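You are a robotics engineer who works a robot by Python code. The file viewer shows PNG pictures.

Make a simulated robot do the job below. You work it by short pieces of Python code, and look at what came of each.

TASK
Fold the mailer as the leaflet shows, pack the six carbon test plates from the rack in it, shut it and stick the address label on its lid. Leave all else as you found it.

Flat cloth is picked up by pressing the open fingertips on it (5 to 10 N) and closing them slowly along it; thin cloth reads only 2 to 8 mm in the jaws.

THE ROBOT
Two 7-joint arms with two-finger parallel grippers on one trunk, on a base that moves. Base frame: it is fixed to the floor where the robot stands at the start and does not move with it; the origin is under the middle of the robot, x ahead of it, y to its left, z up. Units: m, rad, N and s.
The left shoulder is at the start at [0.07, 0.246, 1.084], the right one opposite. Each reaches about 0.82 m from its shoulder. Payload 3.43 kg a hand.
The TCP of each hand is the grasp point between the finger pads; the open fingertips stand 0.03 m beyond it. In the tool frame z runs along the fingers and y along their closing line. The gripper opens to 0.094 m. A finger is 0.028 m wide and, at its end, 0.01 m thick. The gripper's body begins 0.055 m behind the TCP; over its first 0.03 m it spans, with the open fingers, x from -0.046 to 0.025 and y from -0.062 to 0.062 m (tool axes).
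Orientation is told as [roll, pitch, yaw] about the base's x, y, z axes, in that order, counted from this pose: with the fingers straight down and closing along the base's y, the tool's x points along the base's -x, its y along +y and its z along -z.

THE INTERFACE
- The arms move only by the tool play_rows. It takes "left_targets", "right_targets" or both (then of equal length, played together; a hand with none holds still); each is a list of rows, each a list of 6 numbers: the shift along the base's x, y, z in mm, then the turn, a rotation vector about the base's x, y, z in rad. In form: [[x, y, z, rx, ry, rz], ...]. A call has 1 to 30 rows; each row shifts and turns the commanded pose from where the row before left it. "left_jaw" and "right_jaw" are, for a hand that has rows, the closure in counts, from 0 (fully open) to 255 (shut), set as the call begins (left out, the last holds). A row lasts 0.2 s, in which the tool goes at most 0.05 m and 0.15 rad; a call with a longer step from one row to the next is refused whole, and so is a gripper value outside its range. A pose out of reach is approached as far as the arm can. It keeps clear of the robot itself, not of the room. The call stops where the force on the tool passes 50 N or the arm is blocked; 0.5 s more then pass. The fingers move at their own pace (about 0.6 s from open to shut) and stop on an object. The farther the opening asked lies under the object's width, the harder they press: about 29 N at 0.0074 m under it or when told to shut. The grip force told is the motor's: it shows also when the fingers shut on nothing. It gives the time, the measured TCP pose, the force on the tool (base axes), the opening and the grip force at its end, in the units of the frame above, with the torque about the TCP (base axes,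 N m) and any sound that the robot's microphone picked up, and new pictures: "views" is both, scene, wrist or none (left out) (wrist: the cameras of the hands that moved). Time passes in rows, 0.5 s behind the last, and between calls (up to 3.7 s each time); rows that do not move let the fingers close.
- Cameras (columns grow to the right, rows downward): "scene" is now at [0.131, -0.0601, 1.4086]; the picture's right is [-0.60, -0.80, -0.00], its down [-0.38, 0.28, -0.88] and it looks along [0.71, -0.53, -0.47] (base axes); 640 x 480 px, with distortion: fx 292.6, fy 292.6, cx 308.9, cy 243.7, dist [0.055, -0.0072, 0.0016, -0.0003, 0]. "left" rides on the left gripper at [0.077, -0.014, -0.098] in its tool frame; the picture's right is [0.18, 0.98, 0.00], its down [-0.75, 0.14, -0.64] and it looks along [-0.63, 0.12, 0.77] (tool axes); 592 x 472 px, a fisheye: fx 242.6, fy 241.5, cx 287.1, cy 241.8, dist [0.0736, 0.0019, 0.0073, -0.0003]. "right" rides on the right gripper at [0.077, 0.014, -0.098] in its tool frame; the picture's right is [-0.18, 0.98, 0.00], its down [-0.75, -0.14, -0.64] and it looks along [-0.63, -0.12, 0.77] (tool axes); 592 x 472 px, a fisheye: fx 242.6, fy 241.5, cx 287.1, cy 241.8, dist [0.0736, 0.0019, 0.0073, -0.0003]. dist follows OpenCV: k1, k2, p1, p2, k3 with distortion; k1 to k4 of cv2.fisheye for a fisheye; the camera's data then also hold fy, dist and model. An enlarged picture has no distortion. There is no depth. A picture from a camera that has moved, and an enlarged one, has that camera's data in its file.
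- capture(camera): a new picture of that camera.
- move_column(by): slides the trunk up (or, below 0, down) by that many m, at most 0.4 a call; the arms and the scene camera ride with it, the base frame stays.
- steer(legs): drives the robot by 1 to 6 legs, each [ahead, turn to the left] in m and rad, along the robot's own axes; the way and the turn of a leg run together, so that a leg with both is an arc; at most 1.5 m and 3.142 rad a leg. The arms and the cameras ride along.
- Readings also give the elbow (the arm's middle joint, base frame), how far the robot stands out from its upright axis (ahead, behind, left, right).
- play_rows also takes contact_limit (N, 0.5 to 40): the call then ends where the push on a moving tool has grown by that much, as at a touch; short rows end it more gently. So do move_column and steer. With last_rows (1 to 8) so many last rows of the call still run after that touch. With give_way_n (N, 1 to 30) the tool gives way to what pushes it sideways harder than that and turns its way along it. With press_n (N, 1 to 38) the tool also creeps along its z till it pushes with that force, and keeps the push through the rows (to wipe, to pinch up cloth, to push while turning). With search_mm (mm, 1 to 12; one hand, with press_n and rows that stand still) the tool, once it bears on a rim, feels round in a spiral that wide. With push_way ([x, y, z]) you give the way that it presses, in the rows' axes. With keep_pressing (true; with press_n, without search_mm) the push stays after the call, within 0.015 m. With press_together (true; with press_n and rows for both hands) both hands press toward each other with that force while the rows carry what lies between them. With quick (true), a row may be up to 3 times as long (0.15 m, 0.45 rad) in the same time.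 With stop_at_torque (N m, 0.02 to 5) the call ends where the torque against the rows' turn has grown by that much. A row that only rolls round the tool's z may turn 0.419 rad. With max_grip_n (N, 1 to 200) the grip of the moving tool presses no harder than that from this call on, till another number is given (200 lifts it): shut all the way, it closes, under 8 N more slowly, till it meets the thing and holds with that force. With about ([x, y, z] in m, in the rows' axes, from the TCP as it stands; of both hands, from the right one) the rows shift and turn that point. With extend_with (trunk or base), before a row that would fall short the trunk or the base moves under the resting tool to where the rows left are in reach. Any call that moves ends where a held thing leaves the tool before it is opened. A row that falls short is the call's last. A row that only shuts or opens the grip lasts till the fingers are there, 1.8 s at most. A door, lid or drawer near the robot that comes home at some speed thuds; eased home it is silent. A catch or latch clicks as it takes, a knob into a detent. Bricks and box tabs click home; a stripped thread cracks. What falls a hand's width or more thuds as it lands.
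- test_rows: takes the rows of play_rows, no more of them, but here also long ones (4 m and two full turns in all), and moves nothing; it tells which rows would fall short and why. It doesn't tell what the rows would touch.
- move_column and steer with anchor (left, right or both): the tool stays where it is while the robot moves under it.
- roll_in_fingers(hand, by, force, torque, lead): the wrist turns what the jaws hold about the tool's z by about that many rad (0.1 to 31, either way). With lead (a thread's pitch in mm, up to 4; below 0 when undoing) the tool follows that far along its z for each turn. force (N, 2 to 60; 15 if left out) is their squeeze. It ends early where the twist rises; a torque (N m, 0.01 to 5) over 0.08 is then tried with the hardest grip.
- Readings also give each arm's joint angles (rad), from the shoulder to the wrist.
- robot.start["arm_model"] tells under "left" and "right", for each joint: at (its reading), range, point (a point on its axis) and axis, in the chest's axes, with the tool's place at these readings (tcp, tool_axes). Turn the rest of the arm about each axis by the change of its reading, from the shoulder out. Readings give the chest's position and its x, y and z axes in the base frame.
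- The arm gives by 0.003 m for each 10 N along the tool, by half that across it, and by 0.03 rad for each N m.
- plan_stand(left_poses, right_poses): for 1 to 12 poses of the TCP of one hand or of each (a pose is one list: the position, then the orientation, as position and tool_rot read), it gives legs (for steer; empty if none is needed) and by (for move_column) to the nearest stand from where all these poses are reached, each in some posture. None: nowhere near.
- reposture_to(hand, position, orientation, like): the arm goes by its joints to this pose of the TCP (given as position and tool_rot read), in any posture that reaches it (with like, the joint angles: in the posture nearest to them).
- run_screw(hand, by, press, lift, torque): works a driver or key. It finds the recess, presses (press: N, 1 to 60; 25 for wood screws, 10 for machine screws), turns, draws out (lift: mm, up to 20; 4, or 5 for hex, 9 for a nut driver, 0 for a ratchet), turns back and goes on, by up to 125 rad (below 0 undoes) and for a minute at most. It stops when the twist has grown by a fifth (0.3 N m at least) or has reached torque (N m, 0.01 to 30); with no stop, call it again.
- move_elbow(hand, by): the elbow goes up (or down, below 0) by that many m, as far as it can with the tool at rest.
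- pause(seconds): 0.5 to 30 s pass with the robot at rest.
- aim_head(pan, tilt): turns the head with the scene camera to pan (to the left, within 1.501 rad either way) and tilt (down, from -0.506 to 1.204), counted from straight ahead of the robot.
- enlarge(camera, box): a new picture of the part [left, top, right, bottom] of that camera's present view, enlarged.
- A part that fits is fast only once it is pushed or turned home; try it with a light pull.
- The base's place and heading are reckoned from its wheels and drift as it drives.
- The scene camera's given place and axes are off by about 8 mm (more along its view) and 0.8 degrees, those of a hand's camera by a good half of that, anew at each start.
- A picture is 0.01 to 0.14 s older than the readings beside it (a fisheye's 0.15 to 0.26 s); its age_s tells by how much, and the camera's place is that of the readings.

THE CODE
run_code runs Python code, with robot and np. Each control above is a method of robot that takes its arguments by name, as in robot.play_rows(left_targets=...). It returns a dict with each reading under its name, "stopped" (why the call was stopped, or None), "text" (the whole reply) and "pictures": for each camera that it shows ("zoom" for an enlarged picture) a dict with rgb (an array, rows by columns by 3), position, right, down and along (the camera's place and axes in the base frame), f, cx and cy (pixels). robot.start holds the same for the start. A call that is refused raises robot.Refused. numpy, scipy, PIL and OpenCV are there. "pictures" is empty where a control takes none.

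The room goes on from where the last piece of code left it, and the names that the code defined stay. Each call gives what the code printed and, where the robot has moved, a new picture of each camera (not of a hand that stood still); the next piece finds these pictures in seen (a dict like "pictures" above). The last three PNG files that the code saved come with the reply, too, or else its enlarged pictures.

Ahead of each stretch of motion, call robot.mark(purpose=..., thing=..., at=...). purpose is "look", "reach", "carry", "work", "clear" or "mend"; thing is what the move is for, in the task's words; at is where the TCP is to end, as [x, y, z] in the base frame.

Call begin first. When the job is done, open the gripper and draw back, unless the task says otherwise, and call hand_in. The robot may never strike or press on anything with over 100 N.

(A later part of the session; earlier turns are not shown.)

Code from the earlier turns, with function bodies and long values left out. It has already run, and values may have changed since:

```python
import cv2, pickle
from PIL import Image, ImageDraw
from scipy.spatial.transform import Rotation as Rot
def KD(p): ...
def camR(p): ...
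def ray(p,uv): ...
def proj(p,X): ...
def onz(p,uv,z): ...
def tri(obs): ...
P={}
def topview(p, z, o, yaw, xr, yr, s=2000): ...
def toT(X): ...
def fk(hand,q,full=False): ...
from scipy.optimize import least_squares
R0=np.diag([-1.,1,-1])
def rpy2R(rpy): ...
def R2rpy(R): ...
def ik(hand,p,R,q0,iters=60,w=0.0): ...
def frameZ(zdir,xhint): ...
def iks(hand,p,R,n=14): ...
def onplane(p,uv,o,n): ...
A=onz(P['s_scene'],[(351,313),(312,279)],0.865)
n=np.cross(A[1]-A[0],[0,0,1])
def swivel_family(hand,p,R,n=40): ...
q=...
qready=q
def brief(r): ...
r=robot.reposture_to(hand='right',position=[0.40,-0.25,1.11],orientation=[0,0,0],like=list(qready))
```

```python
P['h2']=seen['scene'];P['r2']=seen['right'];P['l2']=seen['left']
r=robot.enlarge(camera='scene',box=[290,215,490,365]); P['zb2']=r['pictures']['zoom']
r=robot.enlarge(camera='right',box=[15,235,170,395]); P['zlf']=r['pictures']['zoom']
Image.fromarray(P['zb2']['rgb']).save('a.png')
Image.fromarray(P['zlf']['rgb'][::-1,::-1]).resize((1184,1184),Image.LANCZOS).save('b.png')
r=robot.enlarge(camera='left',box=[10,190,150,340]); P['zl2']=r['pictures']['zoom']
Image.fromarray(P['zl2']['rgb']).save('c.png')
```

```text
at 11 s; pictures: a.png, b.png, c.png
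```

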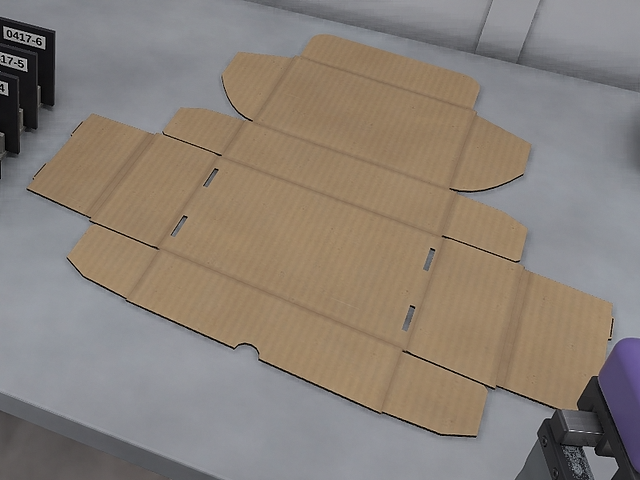

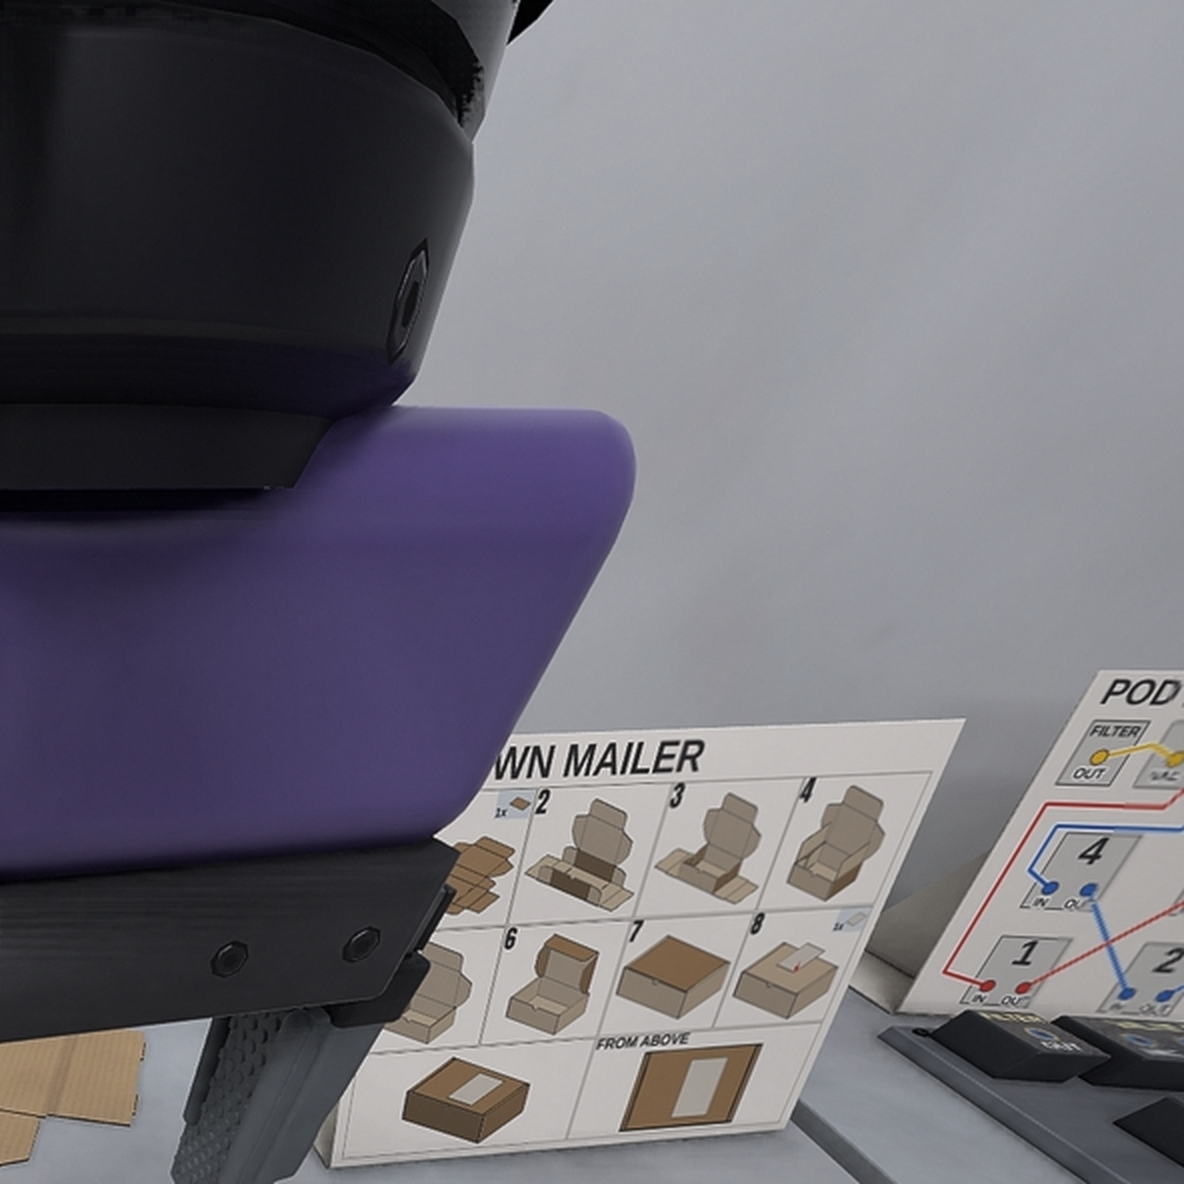

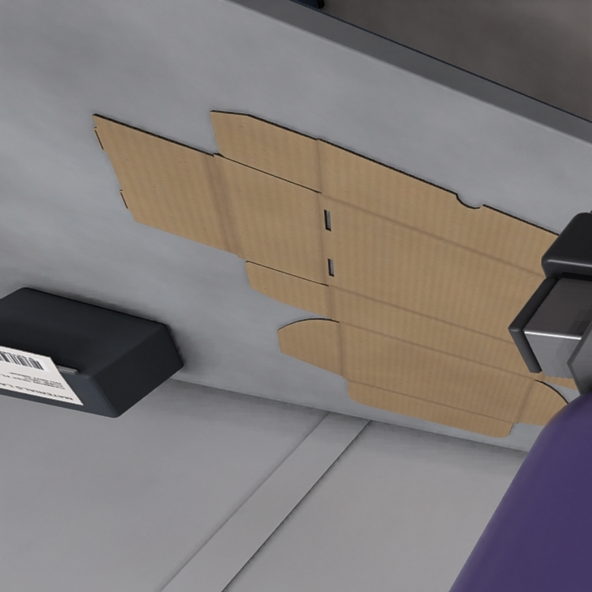

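```python
ims=[]
for nm,box in (('a',[25,240,105,320]),('b',[20,305,135,390]),('c',[85,235,165,315])):
    r=robot.enlarge(camera='right',box=box); P['lf'+nm]=r['pictures']['zoom']
    Image.fromarray(P['lf'+nm]['rgb'][::-1,::-1]).resize((1184,1184),Image.LANCZOS).save(nm+'.png')
```

```text
at 11 s; pictures: a.png, b.png, c.png
```

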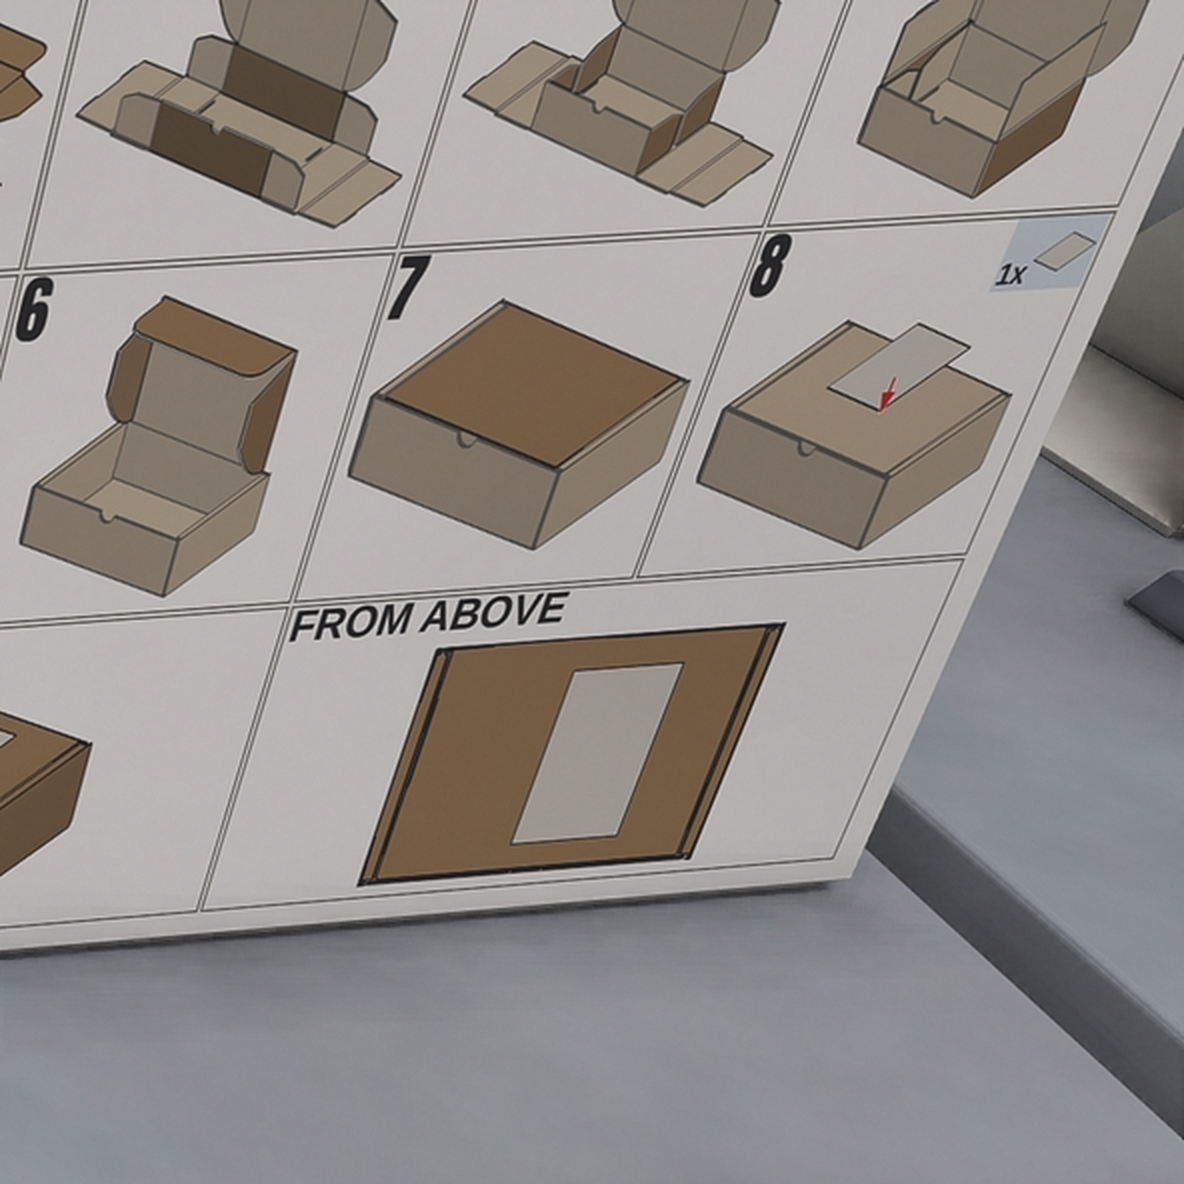

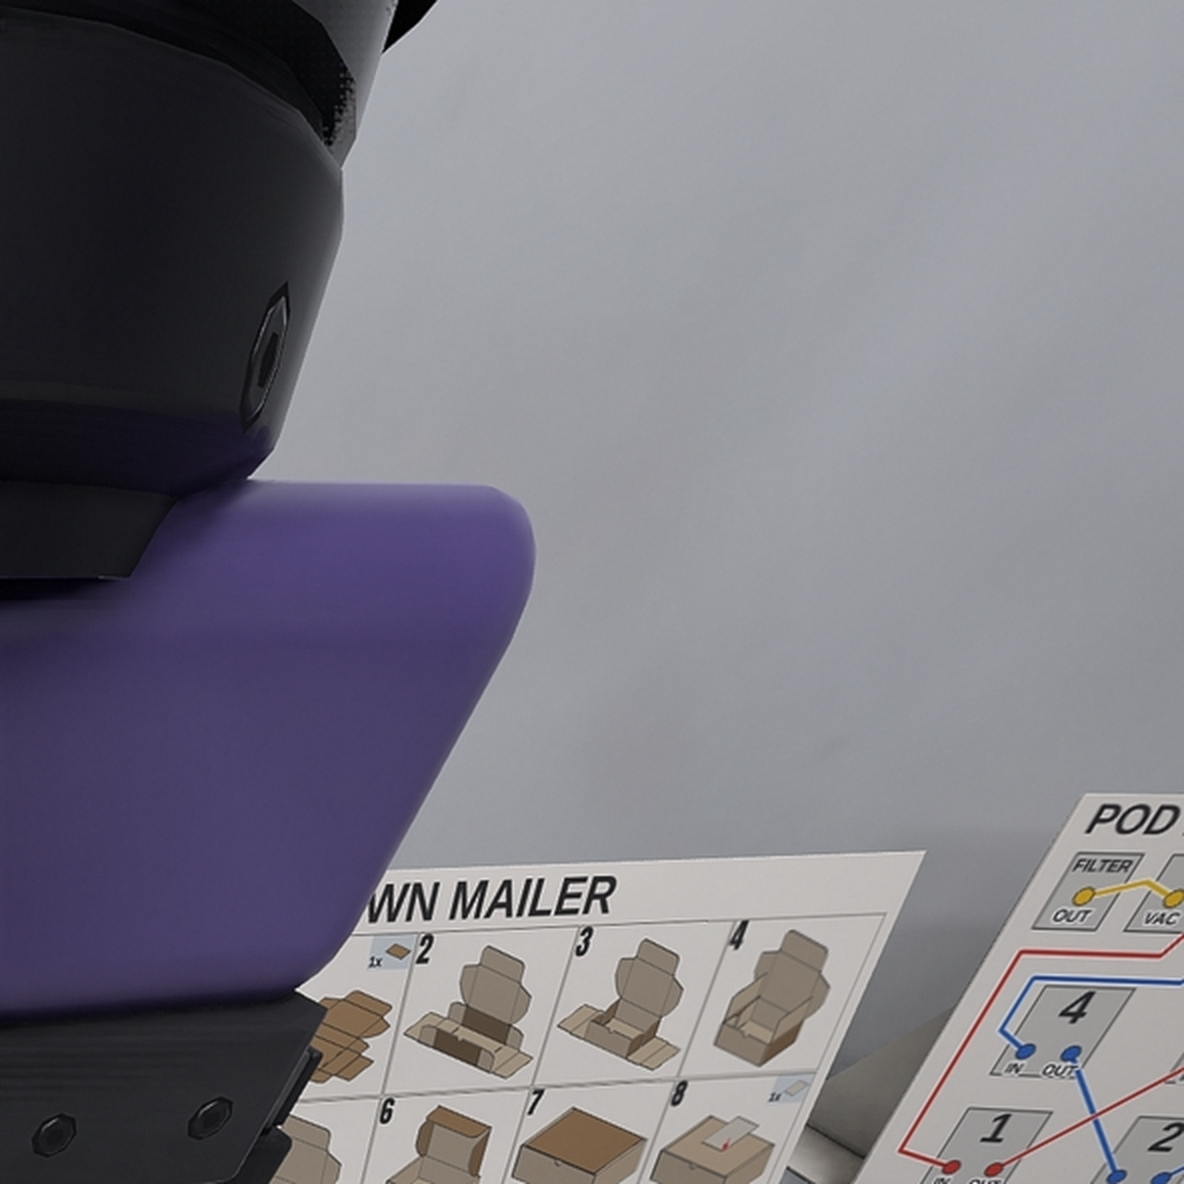

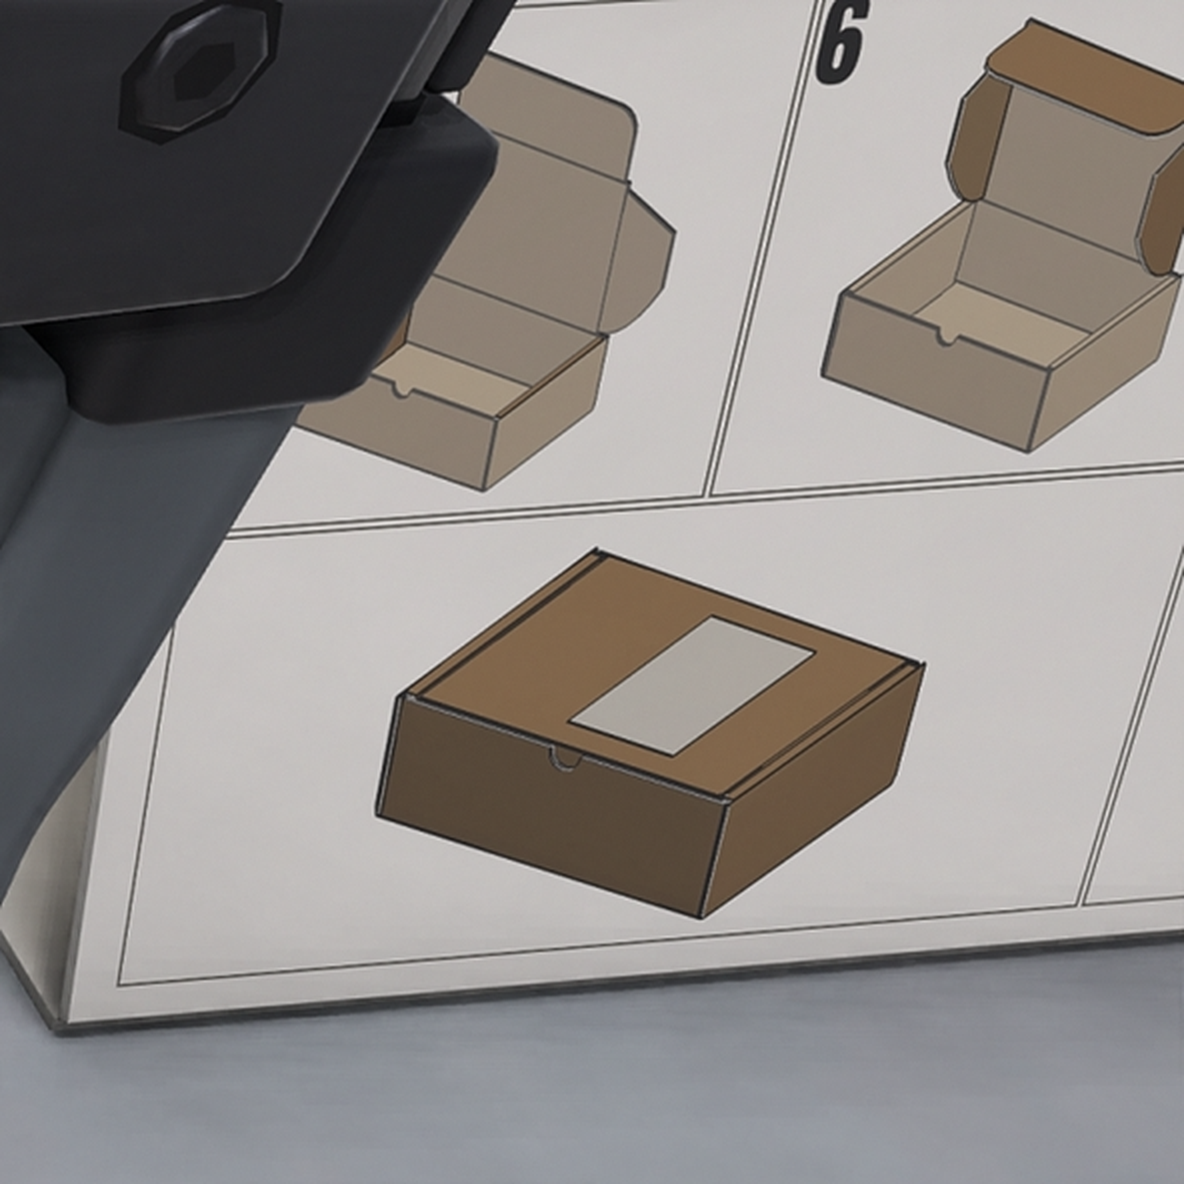

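```python
H=cv2.getPerspectiveTransform(np.float32([[438,650],[785,624],[690,858],[358,886]]),np.float32([[0,1],[1,1],[1,0],[0,0]]))
print('label in lid coords',cv2.perspectiveTransform(np.float32([[[574,670],[684,662],[618,835],[511,844]]]),H))
C=onz(P['zb2'],[(160,249),(404,350),(443,236),(221,155)],0.868); print(C,C.mean(0))
dy=(C[0]+C[3]-C[1]-C[2]); byaw=np.arctan2(dy[1],dy[0])-np.pi/2; print(byaw,np.linalg.norm(dy)/2, np.linalg.norm(C[3]+C[2]-C[0]-C[1])/2)
goal=C.mean(0)[:2]-0.50*np.array([np.cos(byaw),np.sin(byaw)]); print(goal)
def sim(legs):
    x=y=h=0
    for a,t in legs:
        ch=a*np.sinc(t/2/np.pi); x+=ch*np.cos(h+t/2); y+=ch*np.sin(h+t/2); h+=t
    return np.array([x,y,h])
sol=least_squares(lambda v:sim([[v[0],v[1]],[v[0],v[2]]])-np.r_[goal,byaw],[0.18,0.5,-0.9]).x; print(sol)
```

```text
label in lid coords [[[0.4213 0.8734]
  [0.7413 0.8718]
  [0.7453 0.1336]
  [0.4242 0.1331]]]
[[ 0.7793 -0.0191  0.868 ]
 [ 0.6826 -0.2296  0.868 ]
 [ 0.8241 -0.2921  0.868 ]
 [ 0.9228 -0.0815  0.868 ]] [ 0.8022 -0.1556  0.868 ]
-0.43446084270820684 0.23212728139166527 0.15560238822904227
[0.3486 0.0549]
[ 0.182   0.5265 -0.9609]
at 11 s; pictures: none, as the robot has not moved
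```

```python
robot.mark(purpose='look',thing='mailer',at=[0.40,0.25,1.11])
r=robot.aim_head(pan=0.0,tilt=1.0); P['h3']=r['pictures']['scene']; print(P['h3']['position'])
print(proj(P['h3'],[[0.2,0,0.85],[0.15,0,0.85],[0.27,0,0.3]]))
```

```text
[0.1256 0.0001 1.5046]
[[308.97   390.3607]
 [308.9364 420.5768]
 [308.9497 388.0418]]
at 12 s; pictures: scene
```

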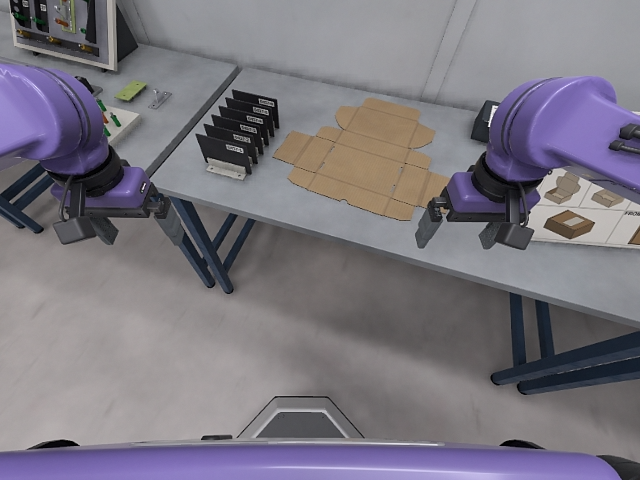

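```python
r0=robot.enlarge(camera='scene',box=[260,85,460,235]); P['zb3']=r0['pictures']['zoom']
robot.mark(purpose='reach',thing='mailer',at=[0.82,0.11,1.11])
r=robot.steer(legs=[[float(sol[0]),float(sol[1])],[float(sol[0]),float(sol[2])]]); brief(r); S=r
print(r['robot x, y, heading'],r['chest axes'])
P['h4']=r['pictures']['scene']
```

```text
l p [0.8113, 0.1291, 1.11] rot [0.001, 0.002, -0.41] F [-0.4, 0.0, 0.5] T [0.01, -0.02, 0.03] w 0.0941 g 0.1 q [1.749, 1.229, 1.616, 2.199, -0.668, -2.115, 1.709]
r p [0.6136, -0.3295, 1.1099] rot [-0.001, 0.003, -0.41] F [0.3, 0.0, -0.5] T [0.03, 0.0, 0.0] w 0.0941 g 0.0 q [1.768, 1.229, 1.595, 2.199, -0.668, -2.108, 1.709]
t 16.6 stopped None chest [0.3471, 0.0578, 1.2266] []
[0.3456, 0.0603, -0.406] [[0.9177, -0.3972, 0.0002], [0.3972, 0.9177, -0.0002], [-0.0001, 0.0003, 1.0]]
at 17 s; pictures: scene, right, left, 031_zoom.png
```

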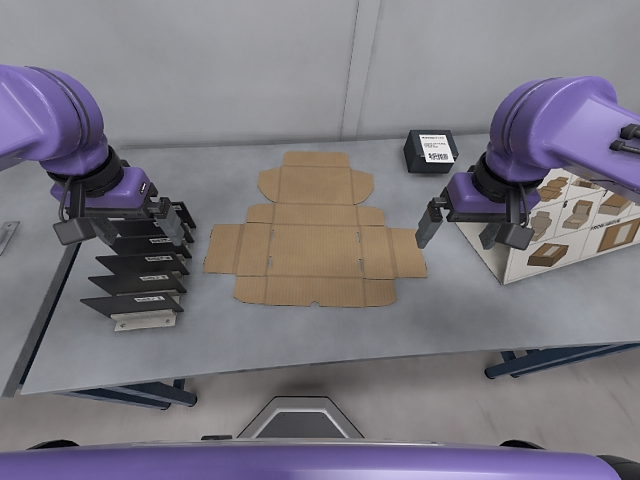

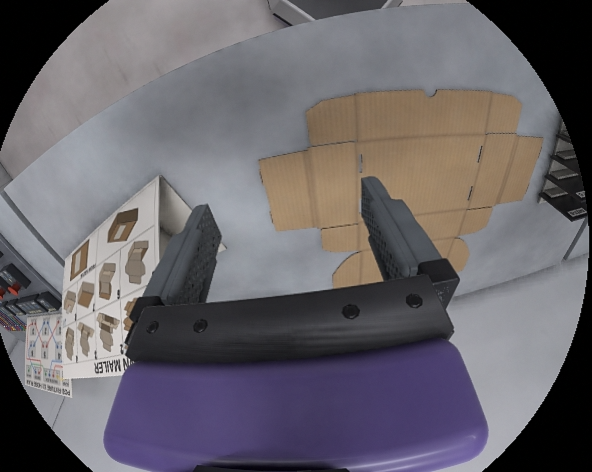

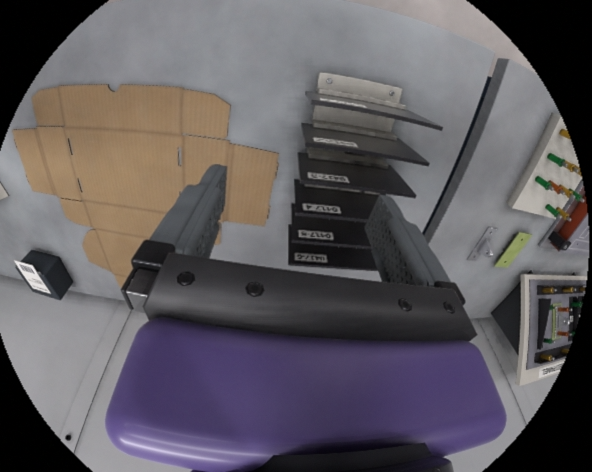

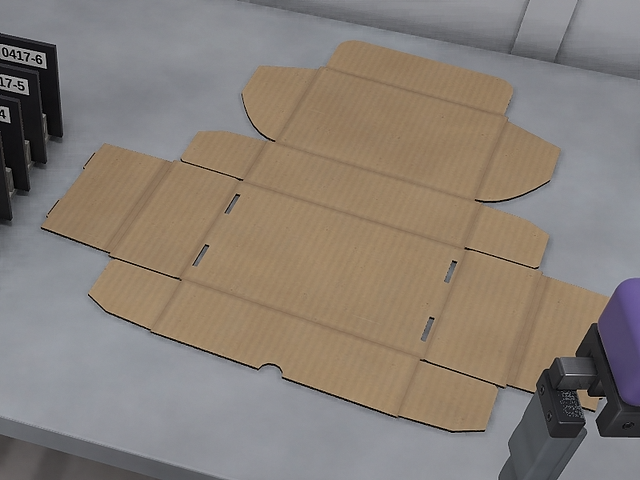

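```python
P['r4']=seen['right'];P['l4']=seen['left']
def zoom(cam,box,name=None):
    z=robot.enlarge(camera=cam,box=[int(b) for b in box])['pictures']['zoom']; z['cam']=cam
    if name: P[name]=z
    return z
def zoomat(cam,X,half,name=None,base=None):
    p=base or robot.capture(camera=cam)['pictures'][cam]
    u,v=proj(p,X)[0]; H_,W_=p['rgb'].shape[:2]
    hw=half*(W_/H_ if cam=='scene' else 1)
    u=min(max(u,hw),W_-hw); v=min(max(v,half),H_-half)
    return zoom(cam,[u-hw,v-half,u+hw,v+half],name)
zoom('scene',[195,140,435,320],'s4z')
zoom('right',[245,70,555,300],'r4z')
zoom('left',[5,70,295,300],'l4z')
O=onz(P['h4'],[(315,251)],0.868)[0]; print(O)
for k in ('s4z','r4z','l4z'):
    Image.fromarray(topview(P[k],0.868,O,-0.434,(-0.18,0.40),(-0.31,0.31),2000)).save(k+'.png')
```

```text
[ 0.8106 -0.1592  0.868 ]
at 17 s; pictures: s4z.png, r4z.png, l4z.png
```

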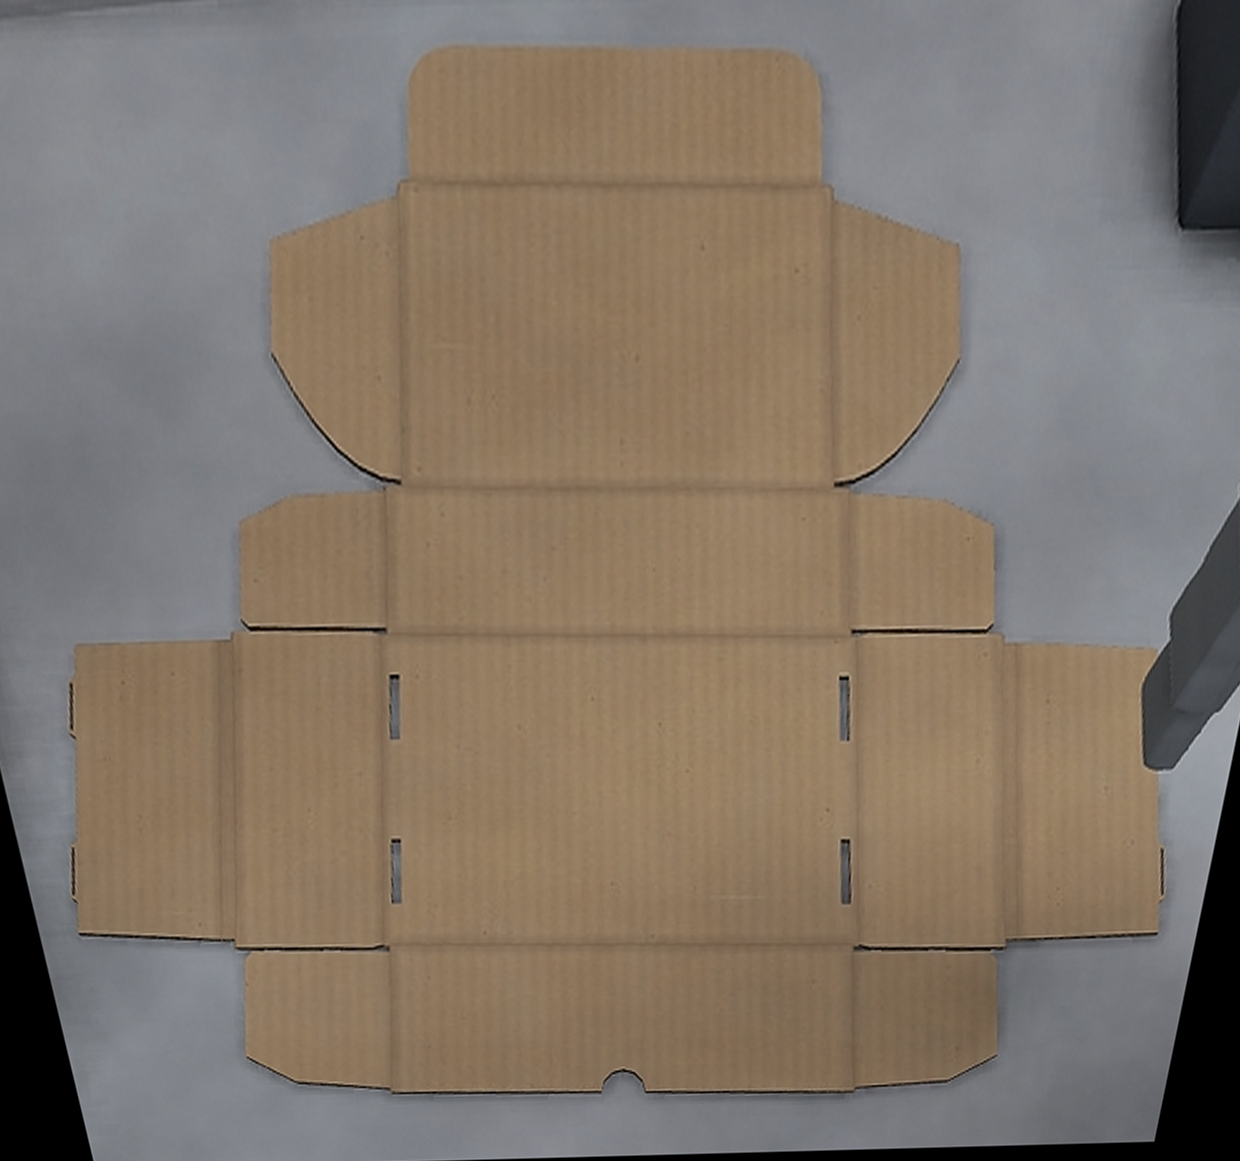

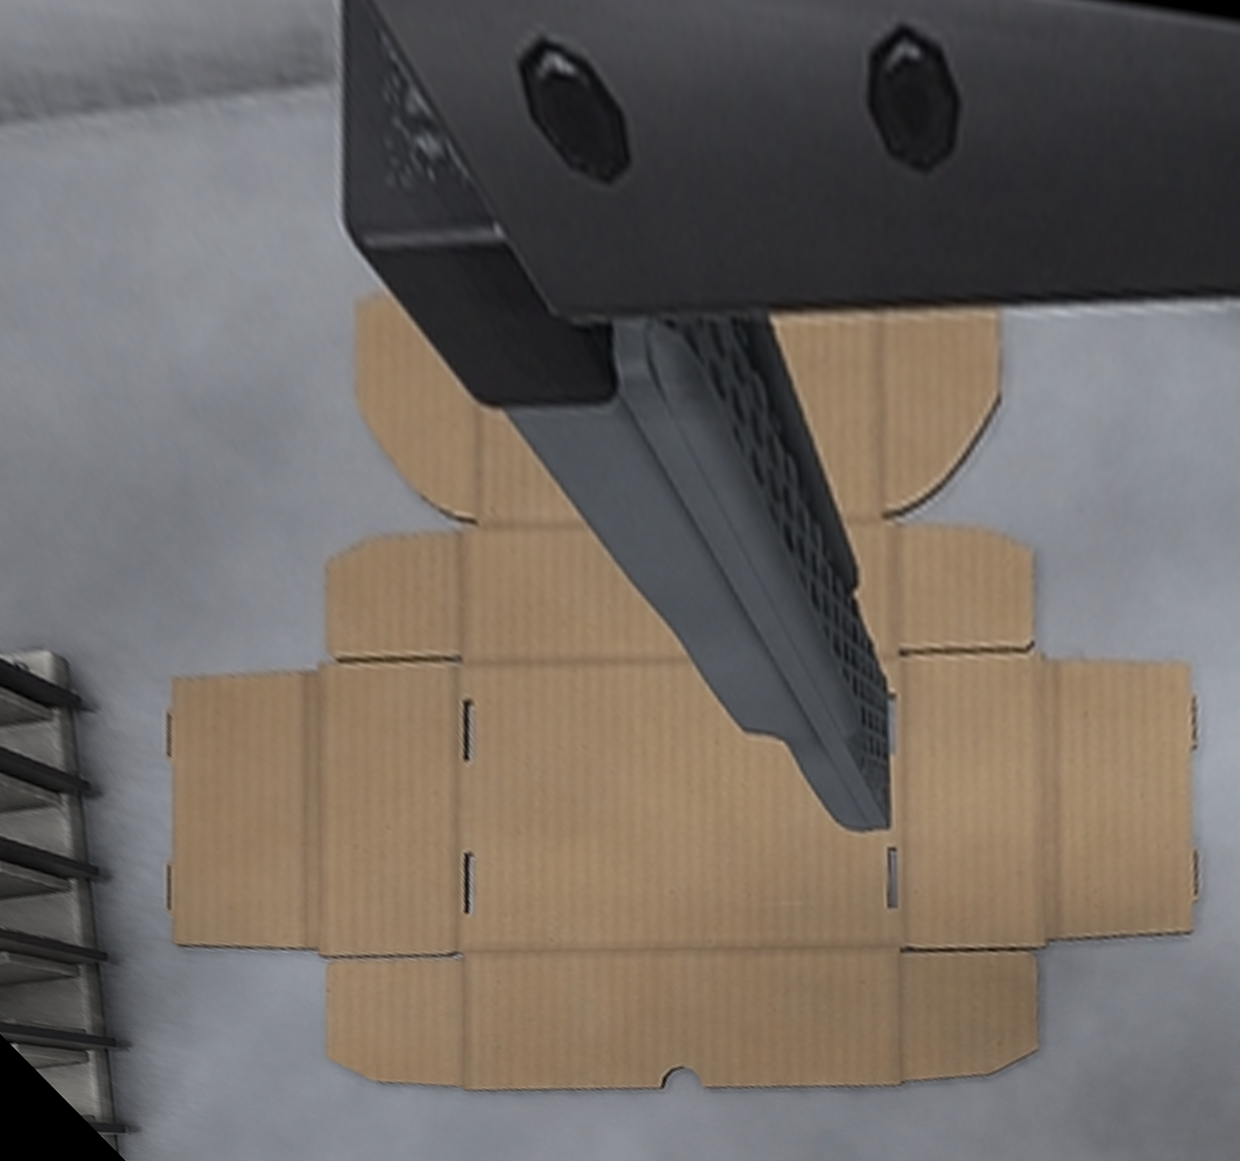

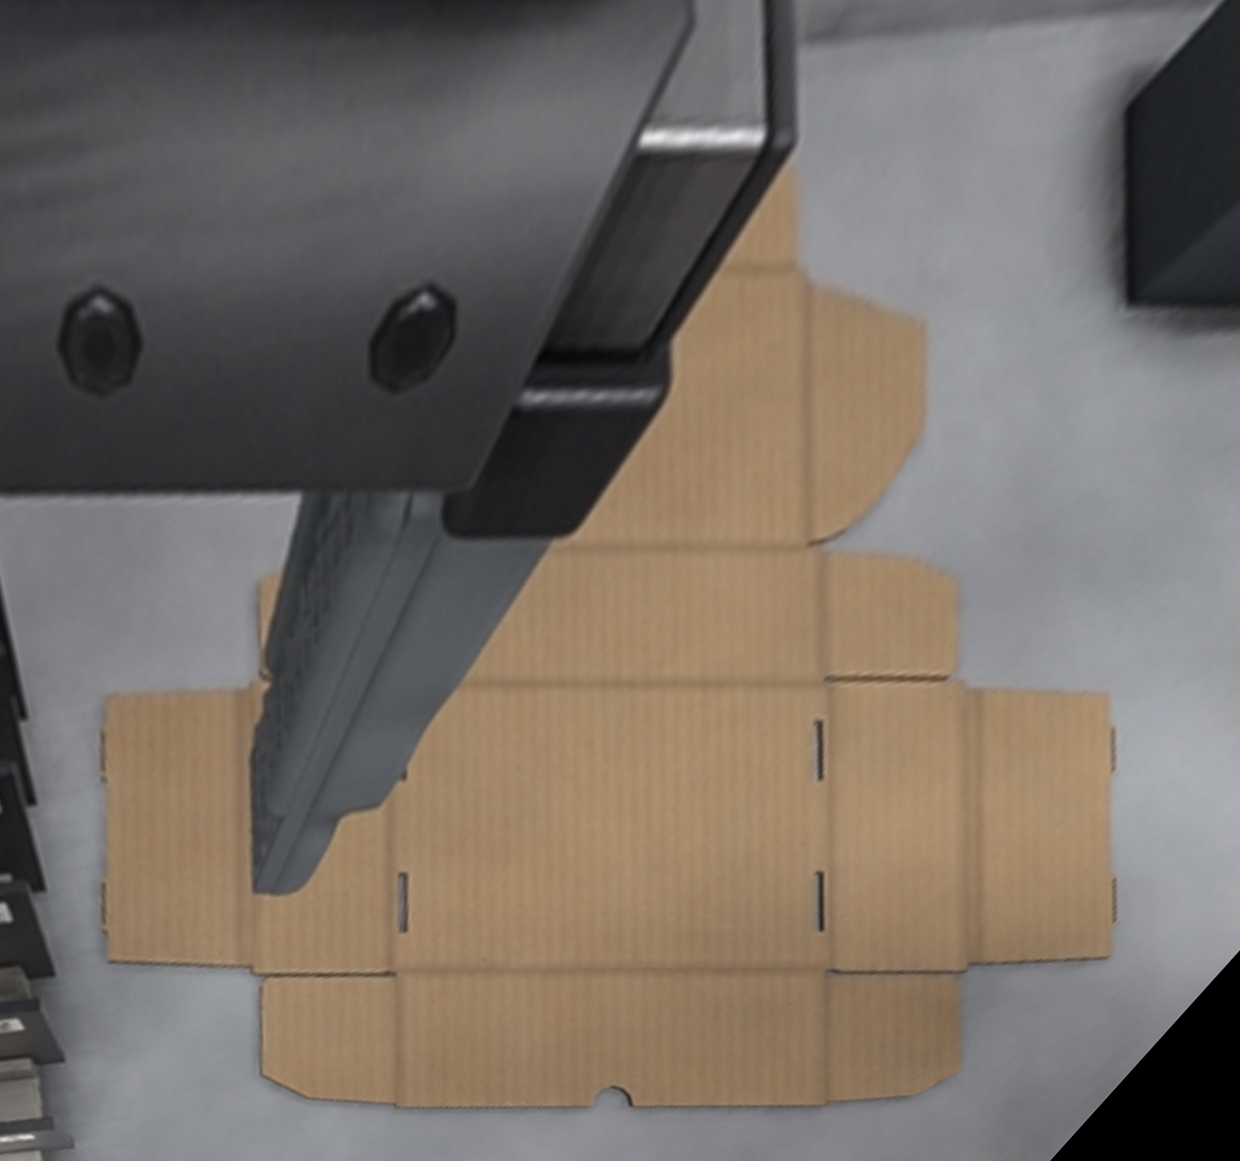

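```python
def pose(r,h): return np.array(r[h+'_position']),rpy2R(r[h+'_tool_rot'])
S4=S
def tile(zs,name,sc=1.0,cols=2):
    ims=[Image.fromarray(z['rgb'] if isinstance(z,dict) else z) for z in zs]; w=max(i.width for i in ims);h=max(i.height for i in ims)
    T=Image.new('RGB',(w*cols,h*((len(ims)+cols-1)//cols)))
    for k,i in enumerate(ims): T.paste(i,((k%cols)*w,(k//cols)*h))
    T.resize((int(T.width*sc),int(T.height*sc)),Image.LANCZOS).save(name)
zs=[]
for h,b in (('left',P['l4']),('right',P['r4'])):
    p,R=pose(S4,h)
    for sg in (-1,1):
        zs.append(zoomat(h,p+R@[0,sg*0.05,0.01],50,f'tip_{h}{sg}',b))
tile(zs,'a.png')
zs=[]
for h in ('left','right'):
    p,R=pose(S4,h)
    zs.append(zoomat('scene',p+R@[0,0,-0.02],50,f'stip_{h}',P['h4']))
tile(zs,'b.png',1.5,1)
```

```text
at 17 s; pictures: a.png, b.png
```

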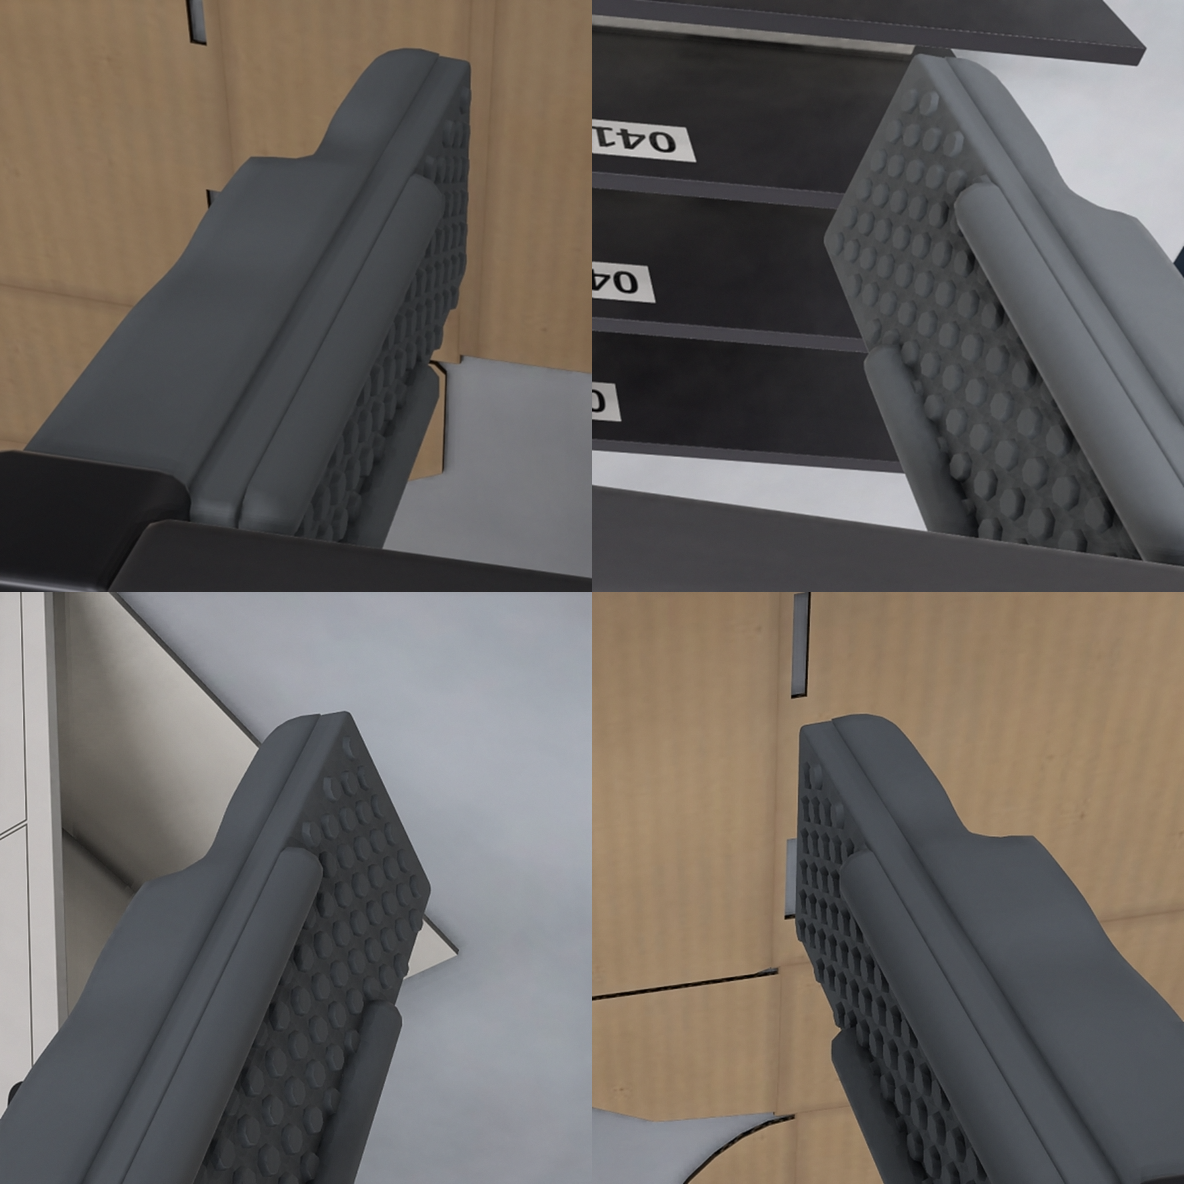

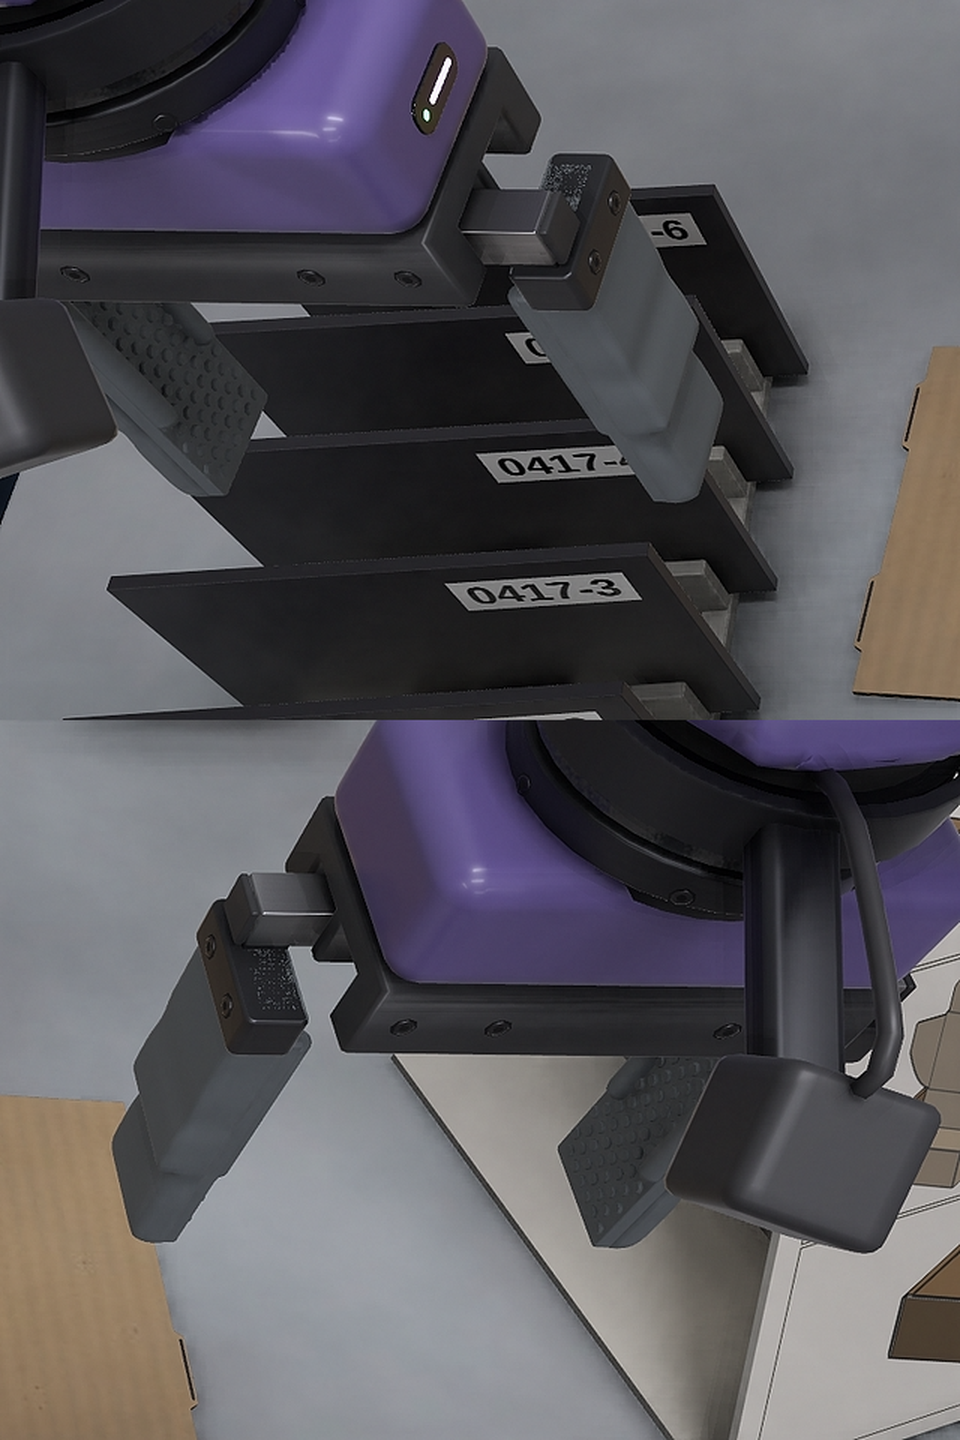

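```python
def top2uv(p,z,o,yaw,xr,yr,s,px):
    U=xr[1]-px[1]/s; V=yr[1]-px[0]/s; c,sn=np.cos(yaw),np.sin(yaw)
    return proj(p,[o[0]+c*U-sn*V,o[1]+sn*U+c*V,z])[0]
raw={1:[(80,934),(176,944),(110,961)],2:[(76,645),(173,679),(108,696)],3:[(1157,933),(1192,932),(1110,957)],4:[None,(1190,663),(1109,694)],
5:[(247,1055),(329,1056),(263,1073)],6:[(997,1054),(1038,1049),(960,1073)],7:[(393,1091),(464,1089),(397,1106)],8:[(853,1091),(901,1084),(828,1105)],
9:[(396,871),(469,883),(403,902)],10:[(846,871),(893,878),(819,901)],11:[(394,707),(468,730),None],12:[(844,708),None,(818,750)],13:[(960,357),(1000,395),(926,428)],
14:[(959,244),None,(925,323)],15:[(994,524),(1033,549),(957,579)],16:[(240,523),(327,561),(260,579)],17:[(237,946),(322,955),(253,972)],18:[(1004,946),(1045,945),(967,970)],19:[(833,187),None,(805,270)]}
OBS=[] # (picture, cam, uv, kind, id, extra, sigma_rad)
for i,l in raw.items():
    for k,cam,px in zip(('s4z','r4z','l4z'),('scene','right','left'),l):
        if px: OBS.append((P[k],cam,top2uv(P[k],0.868,O,-0.434,(-0.18,0.40),(-0.31,0.31),2000,px),'w',i,None,0.0018))
for k,cam,h,uv,i in [('tip_left-1','left','left',(470,60),'n-'),('tip_left-1','left','left',(467,268),'f-'),('tip_left1','left','left',(326,54),'n+'),('tip_left1','left','left',(232,240),'f+'),
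  ('tip_right-1','right','right',(349,119),'n-'),('tip_right-1','right','right',(431,298),'f-'),('tip_right1','right','right',(209,135),'n+'),('tip_right1','right','right',(205,338),'f+'),
  ('stip_left','scene','left',(226/1.5,494/1.5),'n+'),('stip_left','scene','left',(267/1.5,398/1.5),'f+'),('stip_right','scene','right',(592/1.5,525/1.5),'n-'),('stip_right','scene','right',(558/1.5,429/1.5),'f-')]:
    OBS.append((P[k],cam,np.array(uv,float),'tip',i,pose(S4,h),0.002))
for k,cam,h,uv,i in [('l4','left','left',(185,278),0),('l4','left','left',(255,289),1),('l4','left','left',(405,305),2),('l4','left','left',(449,306),3),
  ('r4','right','right',(152,327),0),('r4','right','right',(199,326),1),('r4','right','right',(351,311),2),('r4','right','right',(414,300),3),
  ('stip_left','scene','left',(75/1.5,274/1.5),2),('stip_left','scene','left',(311/1.5,278/1.5),1),('stip_left','scene','left',(407/1.5,279/1.5),0),
  ('stip_right','scene','right',(403/1.5,307/1.5),3),('stip_right','scene','right',(498/1.5,307/1.5),2),('stip_right','scene','right',(727/1.5,311/1.5),1)]:
    OBS.append((P[k],cam,np.array(uv,float),'screw',i,pose(S4,h),0.005 if cam!='scene' else 0.0015))
CAL={c:np.zeros(6) for c in ('scene','left','right')}
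def corr(p,cam=None,c=None):
    c=CAL[cam or p['cam']] if c is None else c
    q=dict(p); R=camR(p); q['position']=p['position']+R.T@c[:3]
    R2=Rot.from_rotvec(c[3:]).as_matrix()@R; q['right'],q['down'],q['along']=R2
    return q
def BA(OBS,extra=None):
    ids=sorted({o[4] for o in OBS if o[3]=='w'},key=str); ix={i:k for k,i in enumerate(ids)}
    X0=np.array([tri([(o[0],o[2]) for o in OBS if o[3]=='w' and o[4]==i])[0] for i in ids])
    dc=[camR(o[0])@ray(o[0],o[2])[0] for o in OBS]
    cams=('scene','left','right')
    x0=np.r_[np.zeros(18),0.0135,0.047,0.03,0.025,-0.065,0.04,0.02,X0.ravel()]
    def res(x):
        out=[]; Rc={c:Rot.from_rotvec(x[6*k+3:6*k+6]).as_matrix() for k,c in enumerate(cams)}; X=x[25:].reshape(-1,3)
        for o,d in zip(OBS,dc):
            k=cams.index(o[1])
            if o[3]=='w': W=X[ix[o[4]]]
            elif o[3]=='tip': W=o[5][0]+o[5][1]@[x[18]*(1 if o[4][0]=='n' else -1),x[19]*(1 if o[4][1]=='+' else -1),x[20]]
            elif o[3]=='fix': W=o[5]
            else: W=o[5][0]+o[5][1]@[x[21],[-x[23],-x[24],x[24],x[23]][o[4]],x[22]]
            v=Rc[o[1]]@(camR(o[0])@(W-o[0]['position'])-x[6*k:6*k+3]); v/=np.linalg.norm(v)
            out+=list((v-d)/o[6])
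        out+=list(x[:3]/[0.005,0.005,0.008])+list(x[3:6]/0.009)+list(x[6:9]/0.003)+list(x[9:12]/0.005)+list(x[12:15]/0.003)+list(x[15:18]/0.005)
        out+=[(x[18]-0.0135)/0.001,(x[19]-0.047)/0.0007,(x[20]-0.03)/0.001,(x[21]-0.025)/0.002]
        if extra: out+=extra(X,ix)
        return np.array(out)
    s=least_squares(res,x0,x_scale=0.001)
    print('rms',np.sqrt(np.mean(s.fun**2)),'geom',s.x[18:25])
    for k,c in enumerate(cams): CAL[c]=s.x[6*k:6*k+6]; print(c,CAL[c])
    return {i:s.x[25+3*k:28+3*k] for i,k in ix.items()},s
W,s=BA(OBS)
for i in W: print(i,W[i])
```

```text
rms 0.4030273982558563 geom [ 0.0135  0.0473  0.0299  0.0236 -0.0628  0.0393  0.0216]
scene [ 0.0072  0.0004  0.02    0.011  -0.0148  0.0111]
left [-0.0074  0.0057  0.0002  0.      0.0003  0.0082]
right [-0.0015 -0.0027  0.0001  0.0036 -0.0043 -0.0038]
1 [0.8547 0.0941 0.8496]
10 [ 0.7266 -0.2648  0.8496]
11 [ 0.8928 -0.0937  0.8493]
12 [ 0.8007 -0.2979  0.8498]
13 [ 0.934  -0.423   0.8498]
14 [ 0.9855 -0.4461  0.8498]
15 [ 0.8531 -0.4047  0.8494]
16 [ 1.0065 -0.0631  0.8494]
17 [0.8179 0.0268 0.8486]
18 [ 0.6605 -0.3223  0.8496]
19 [ 1.0393 -0.4019  0.8474]
2 [0.9832 0.0365 0.8501]
3 [ 0.6344 -0.3953  0.8495]
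4 [ 0.7632 -0.454   0.8494]
5 [0.7666 0.0447 0.8499]
6 [ 0.6123 -0.296   0.8499]
7 [ 0.7208 -0.0132  0.8499]
8 [ 0.6259 -0.2231  0.8503]
9 [ 0.8184 -0.0609  0.8503]
at 17 s; pictures: none, as the robot has not moved
```

```python
ZB=0.8497
BO=(W[9]+W[10]+W[11]+W[12])/4; BO[2]=ZB
dy=W[1]+W[2]-W[3]-W[4]+W[16]-W[15]+W[5]-W[6]; BY=np.arctan2(dy[1],dy[0])-np.pi/2; print(BO,BY)
def Rz(a): return Rot.from_rotvec([0,0,a]).as_matrix()
def Rx(a): return Rot.from_rotvec([a,0,0]).as_matrix()
def Ry(a): return Rot.from_rotvec([0,a,0]).as_matrix()
def B2W(p): return BO+np.array(p,float)@Rz(BY).T
def W2B(p): return (np.array(p,float)-BO)@Rz(BY)
for i in sorted(W): print(i,np.round(W2B(W[i])*1000,1))
z1=zoom('scene',[200,195,330,310]); z2=zoom('scene',[245,140,385,245])
Image.fromarray(topview(corr(z1),ZB,BO,BY,(-0.17,0.17),(0.0,0.29),4000)).save('a.png')
Image.fromarray(topview(corr(z2),ZB,BO,BY,(0.06,0.38),(-0.2,0.2),3000)).save('b.png')
```

```text
[ 0.8096 -0.1793  0.8497] -0.4228517993368581
1 [-71.1 267.8  -0.1]
2 [ 69.7 268.1   0.4]
3 [ -71.2 -268.9   -0.2]
4 [  70.4 -269.5   -0.3]
5 [-131.2  186.6    0.2]
6 [-132.1 -187.4    0.2]
7 [-149.2  115.1    0.2]
8 [-149.6 -115.3    0.6]
9 [-40.6 111.6   0.6]
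10 [ -40.6 -112.    -0.1]
11 [ 40.7 112.2  -0.4]
12 [  40.5 -111.8    0.1]
13 [ 213.4 -171.1    0.1]
14 [ 269.8 -171.1    0.1]
15 [ 132.1 -187.6   -0.3]
16 [131.9 186.8  -0.3]
17 [-77.  191.4  -1.1]
18 [ -77.3 -191.6   -0.1]
19 [ 300.8 -108.8   -2.3]
at 17 s; pictures: a.png, b.png
```

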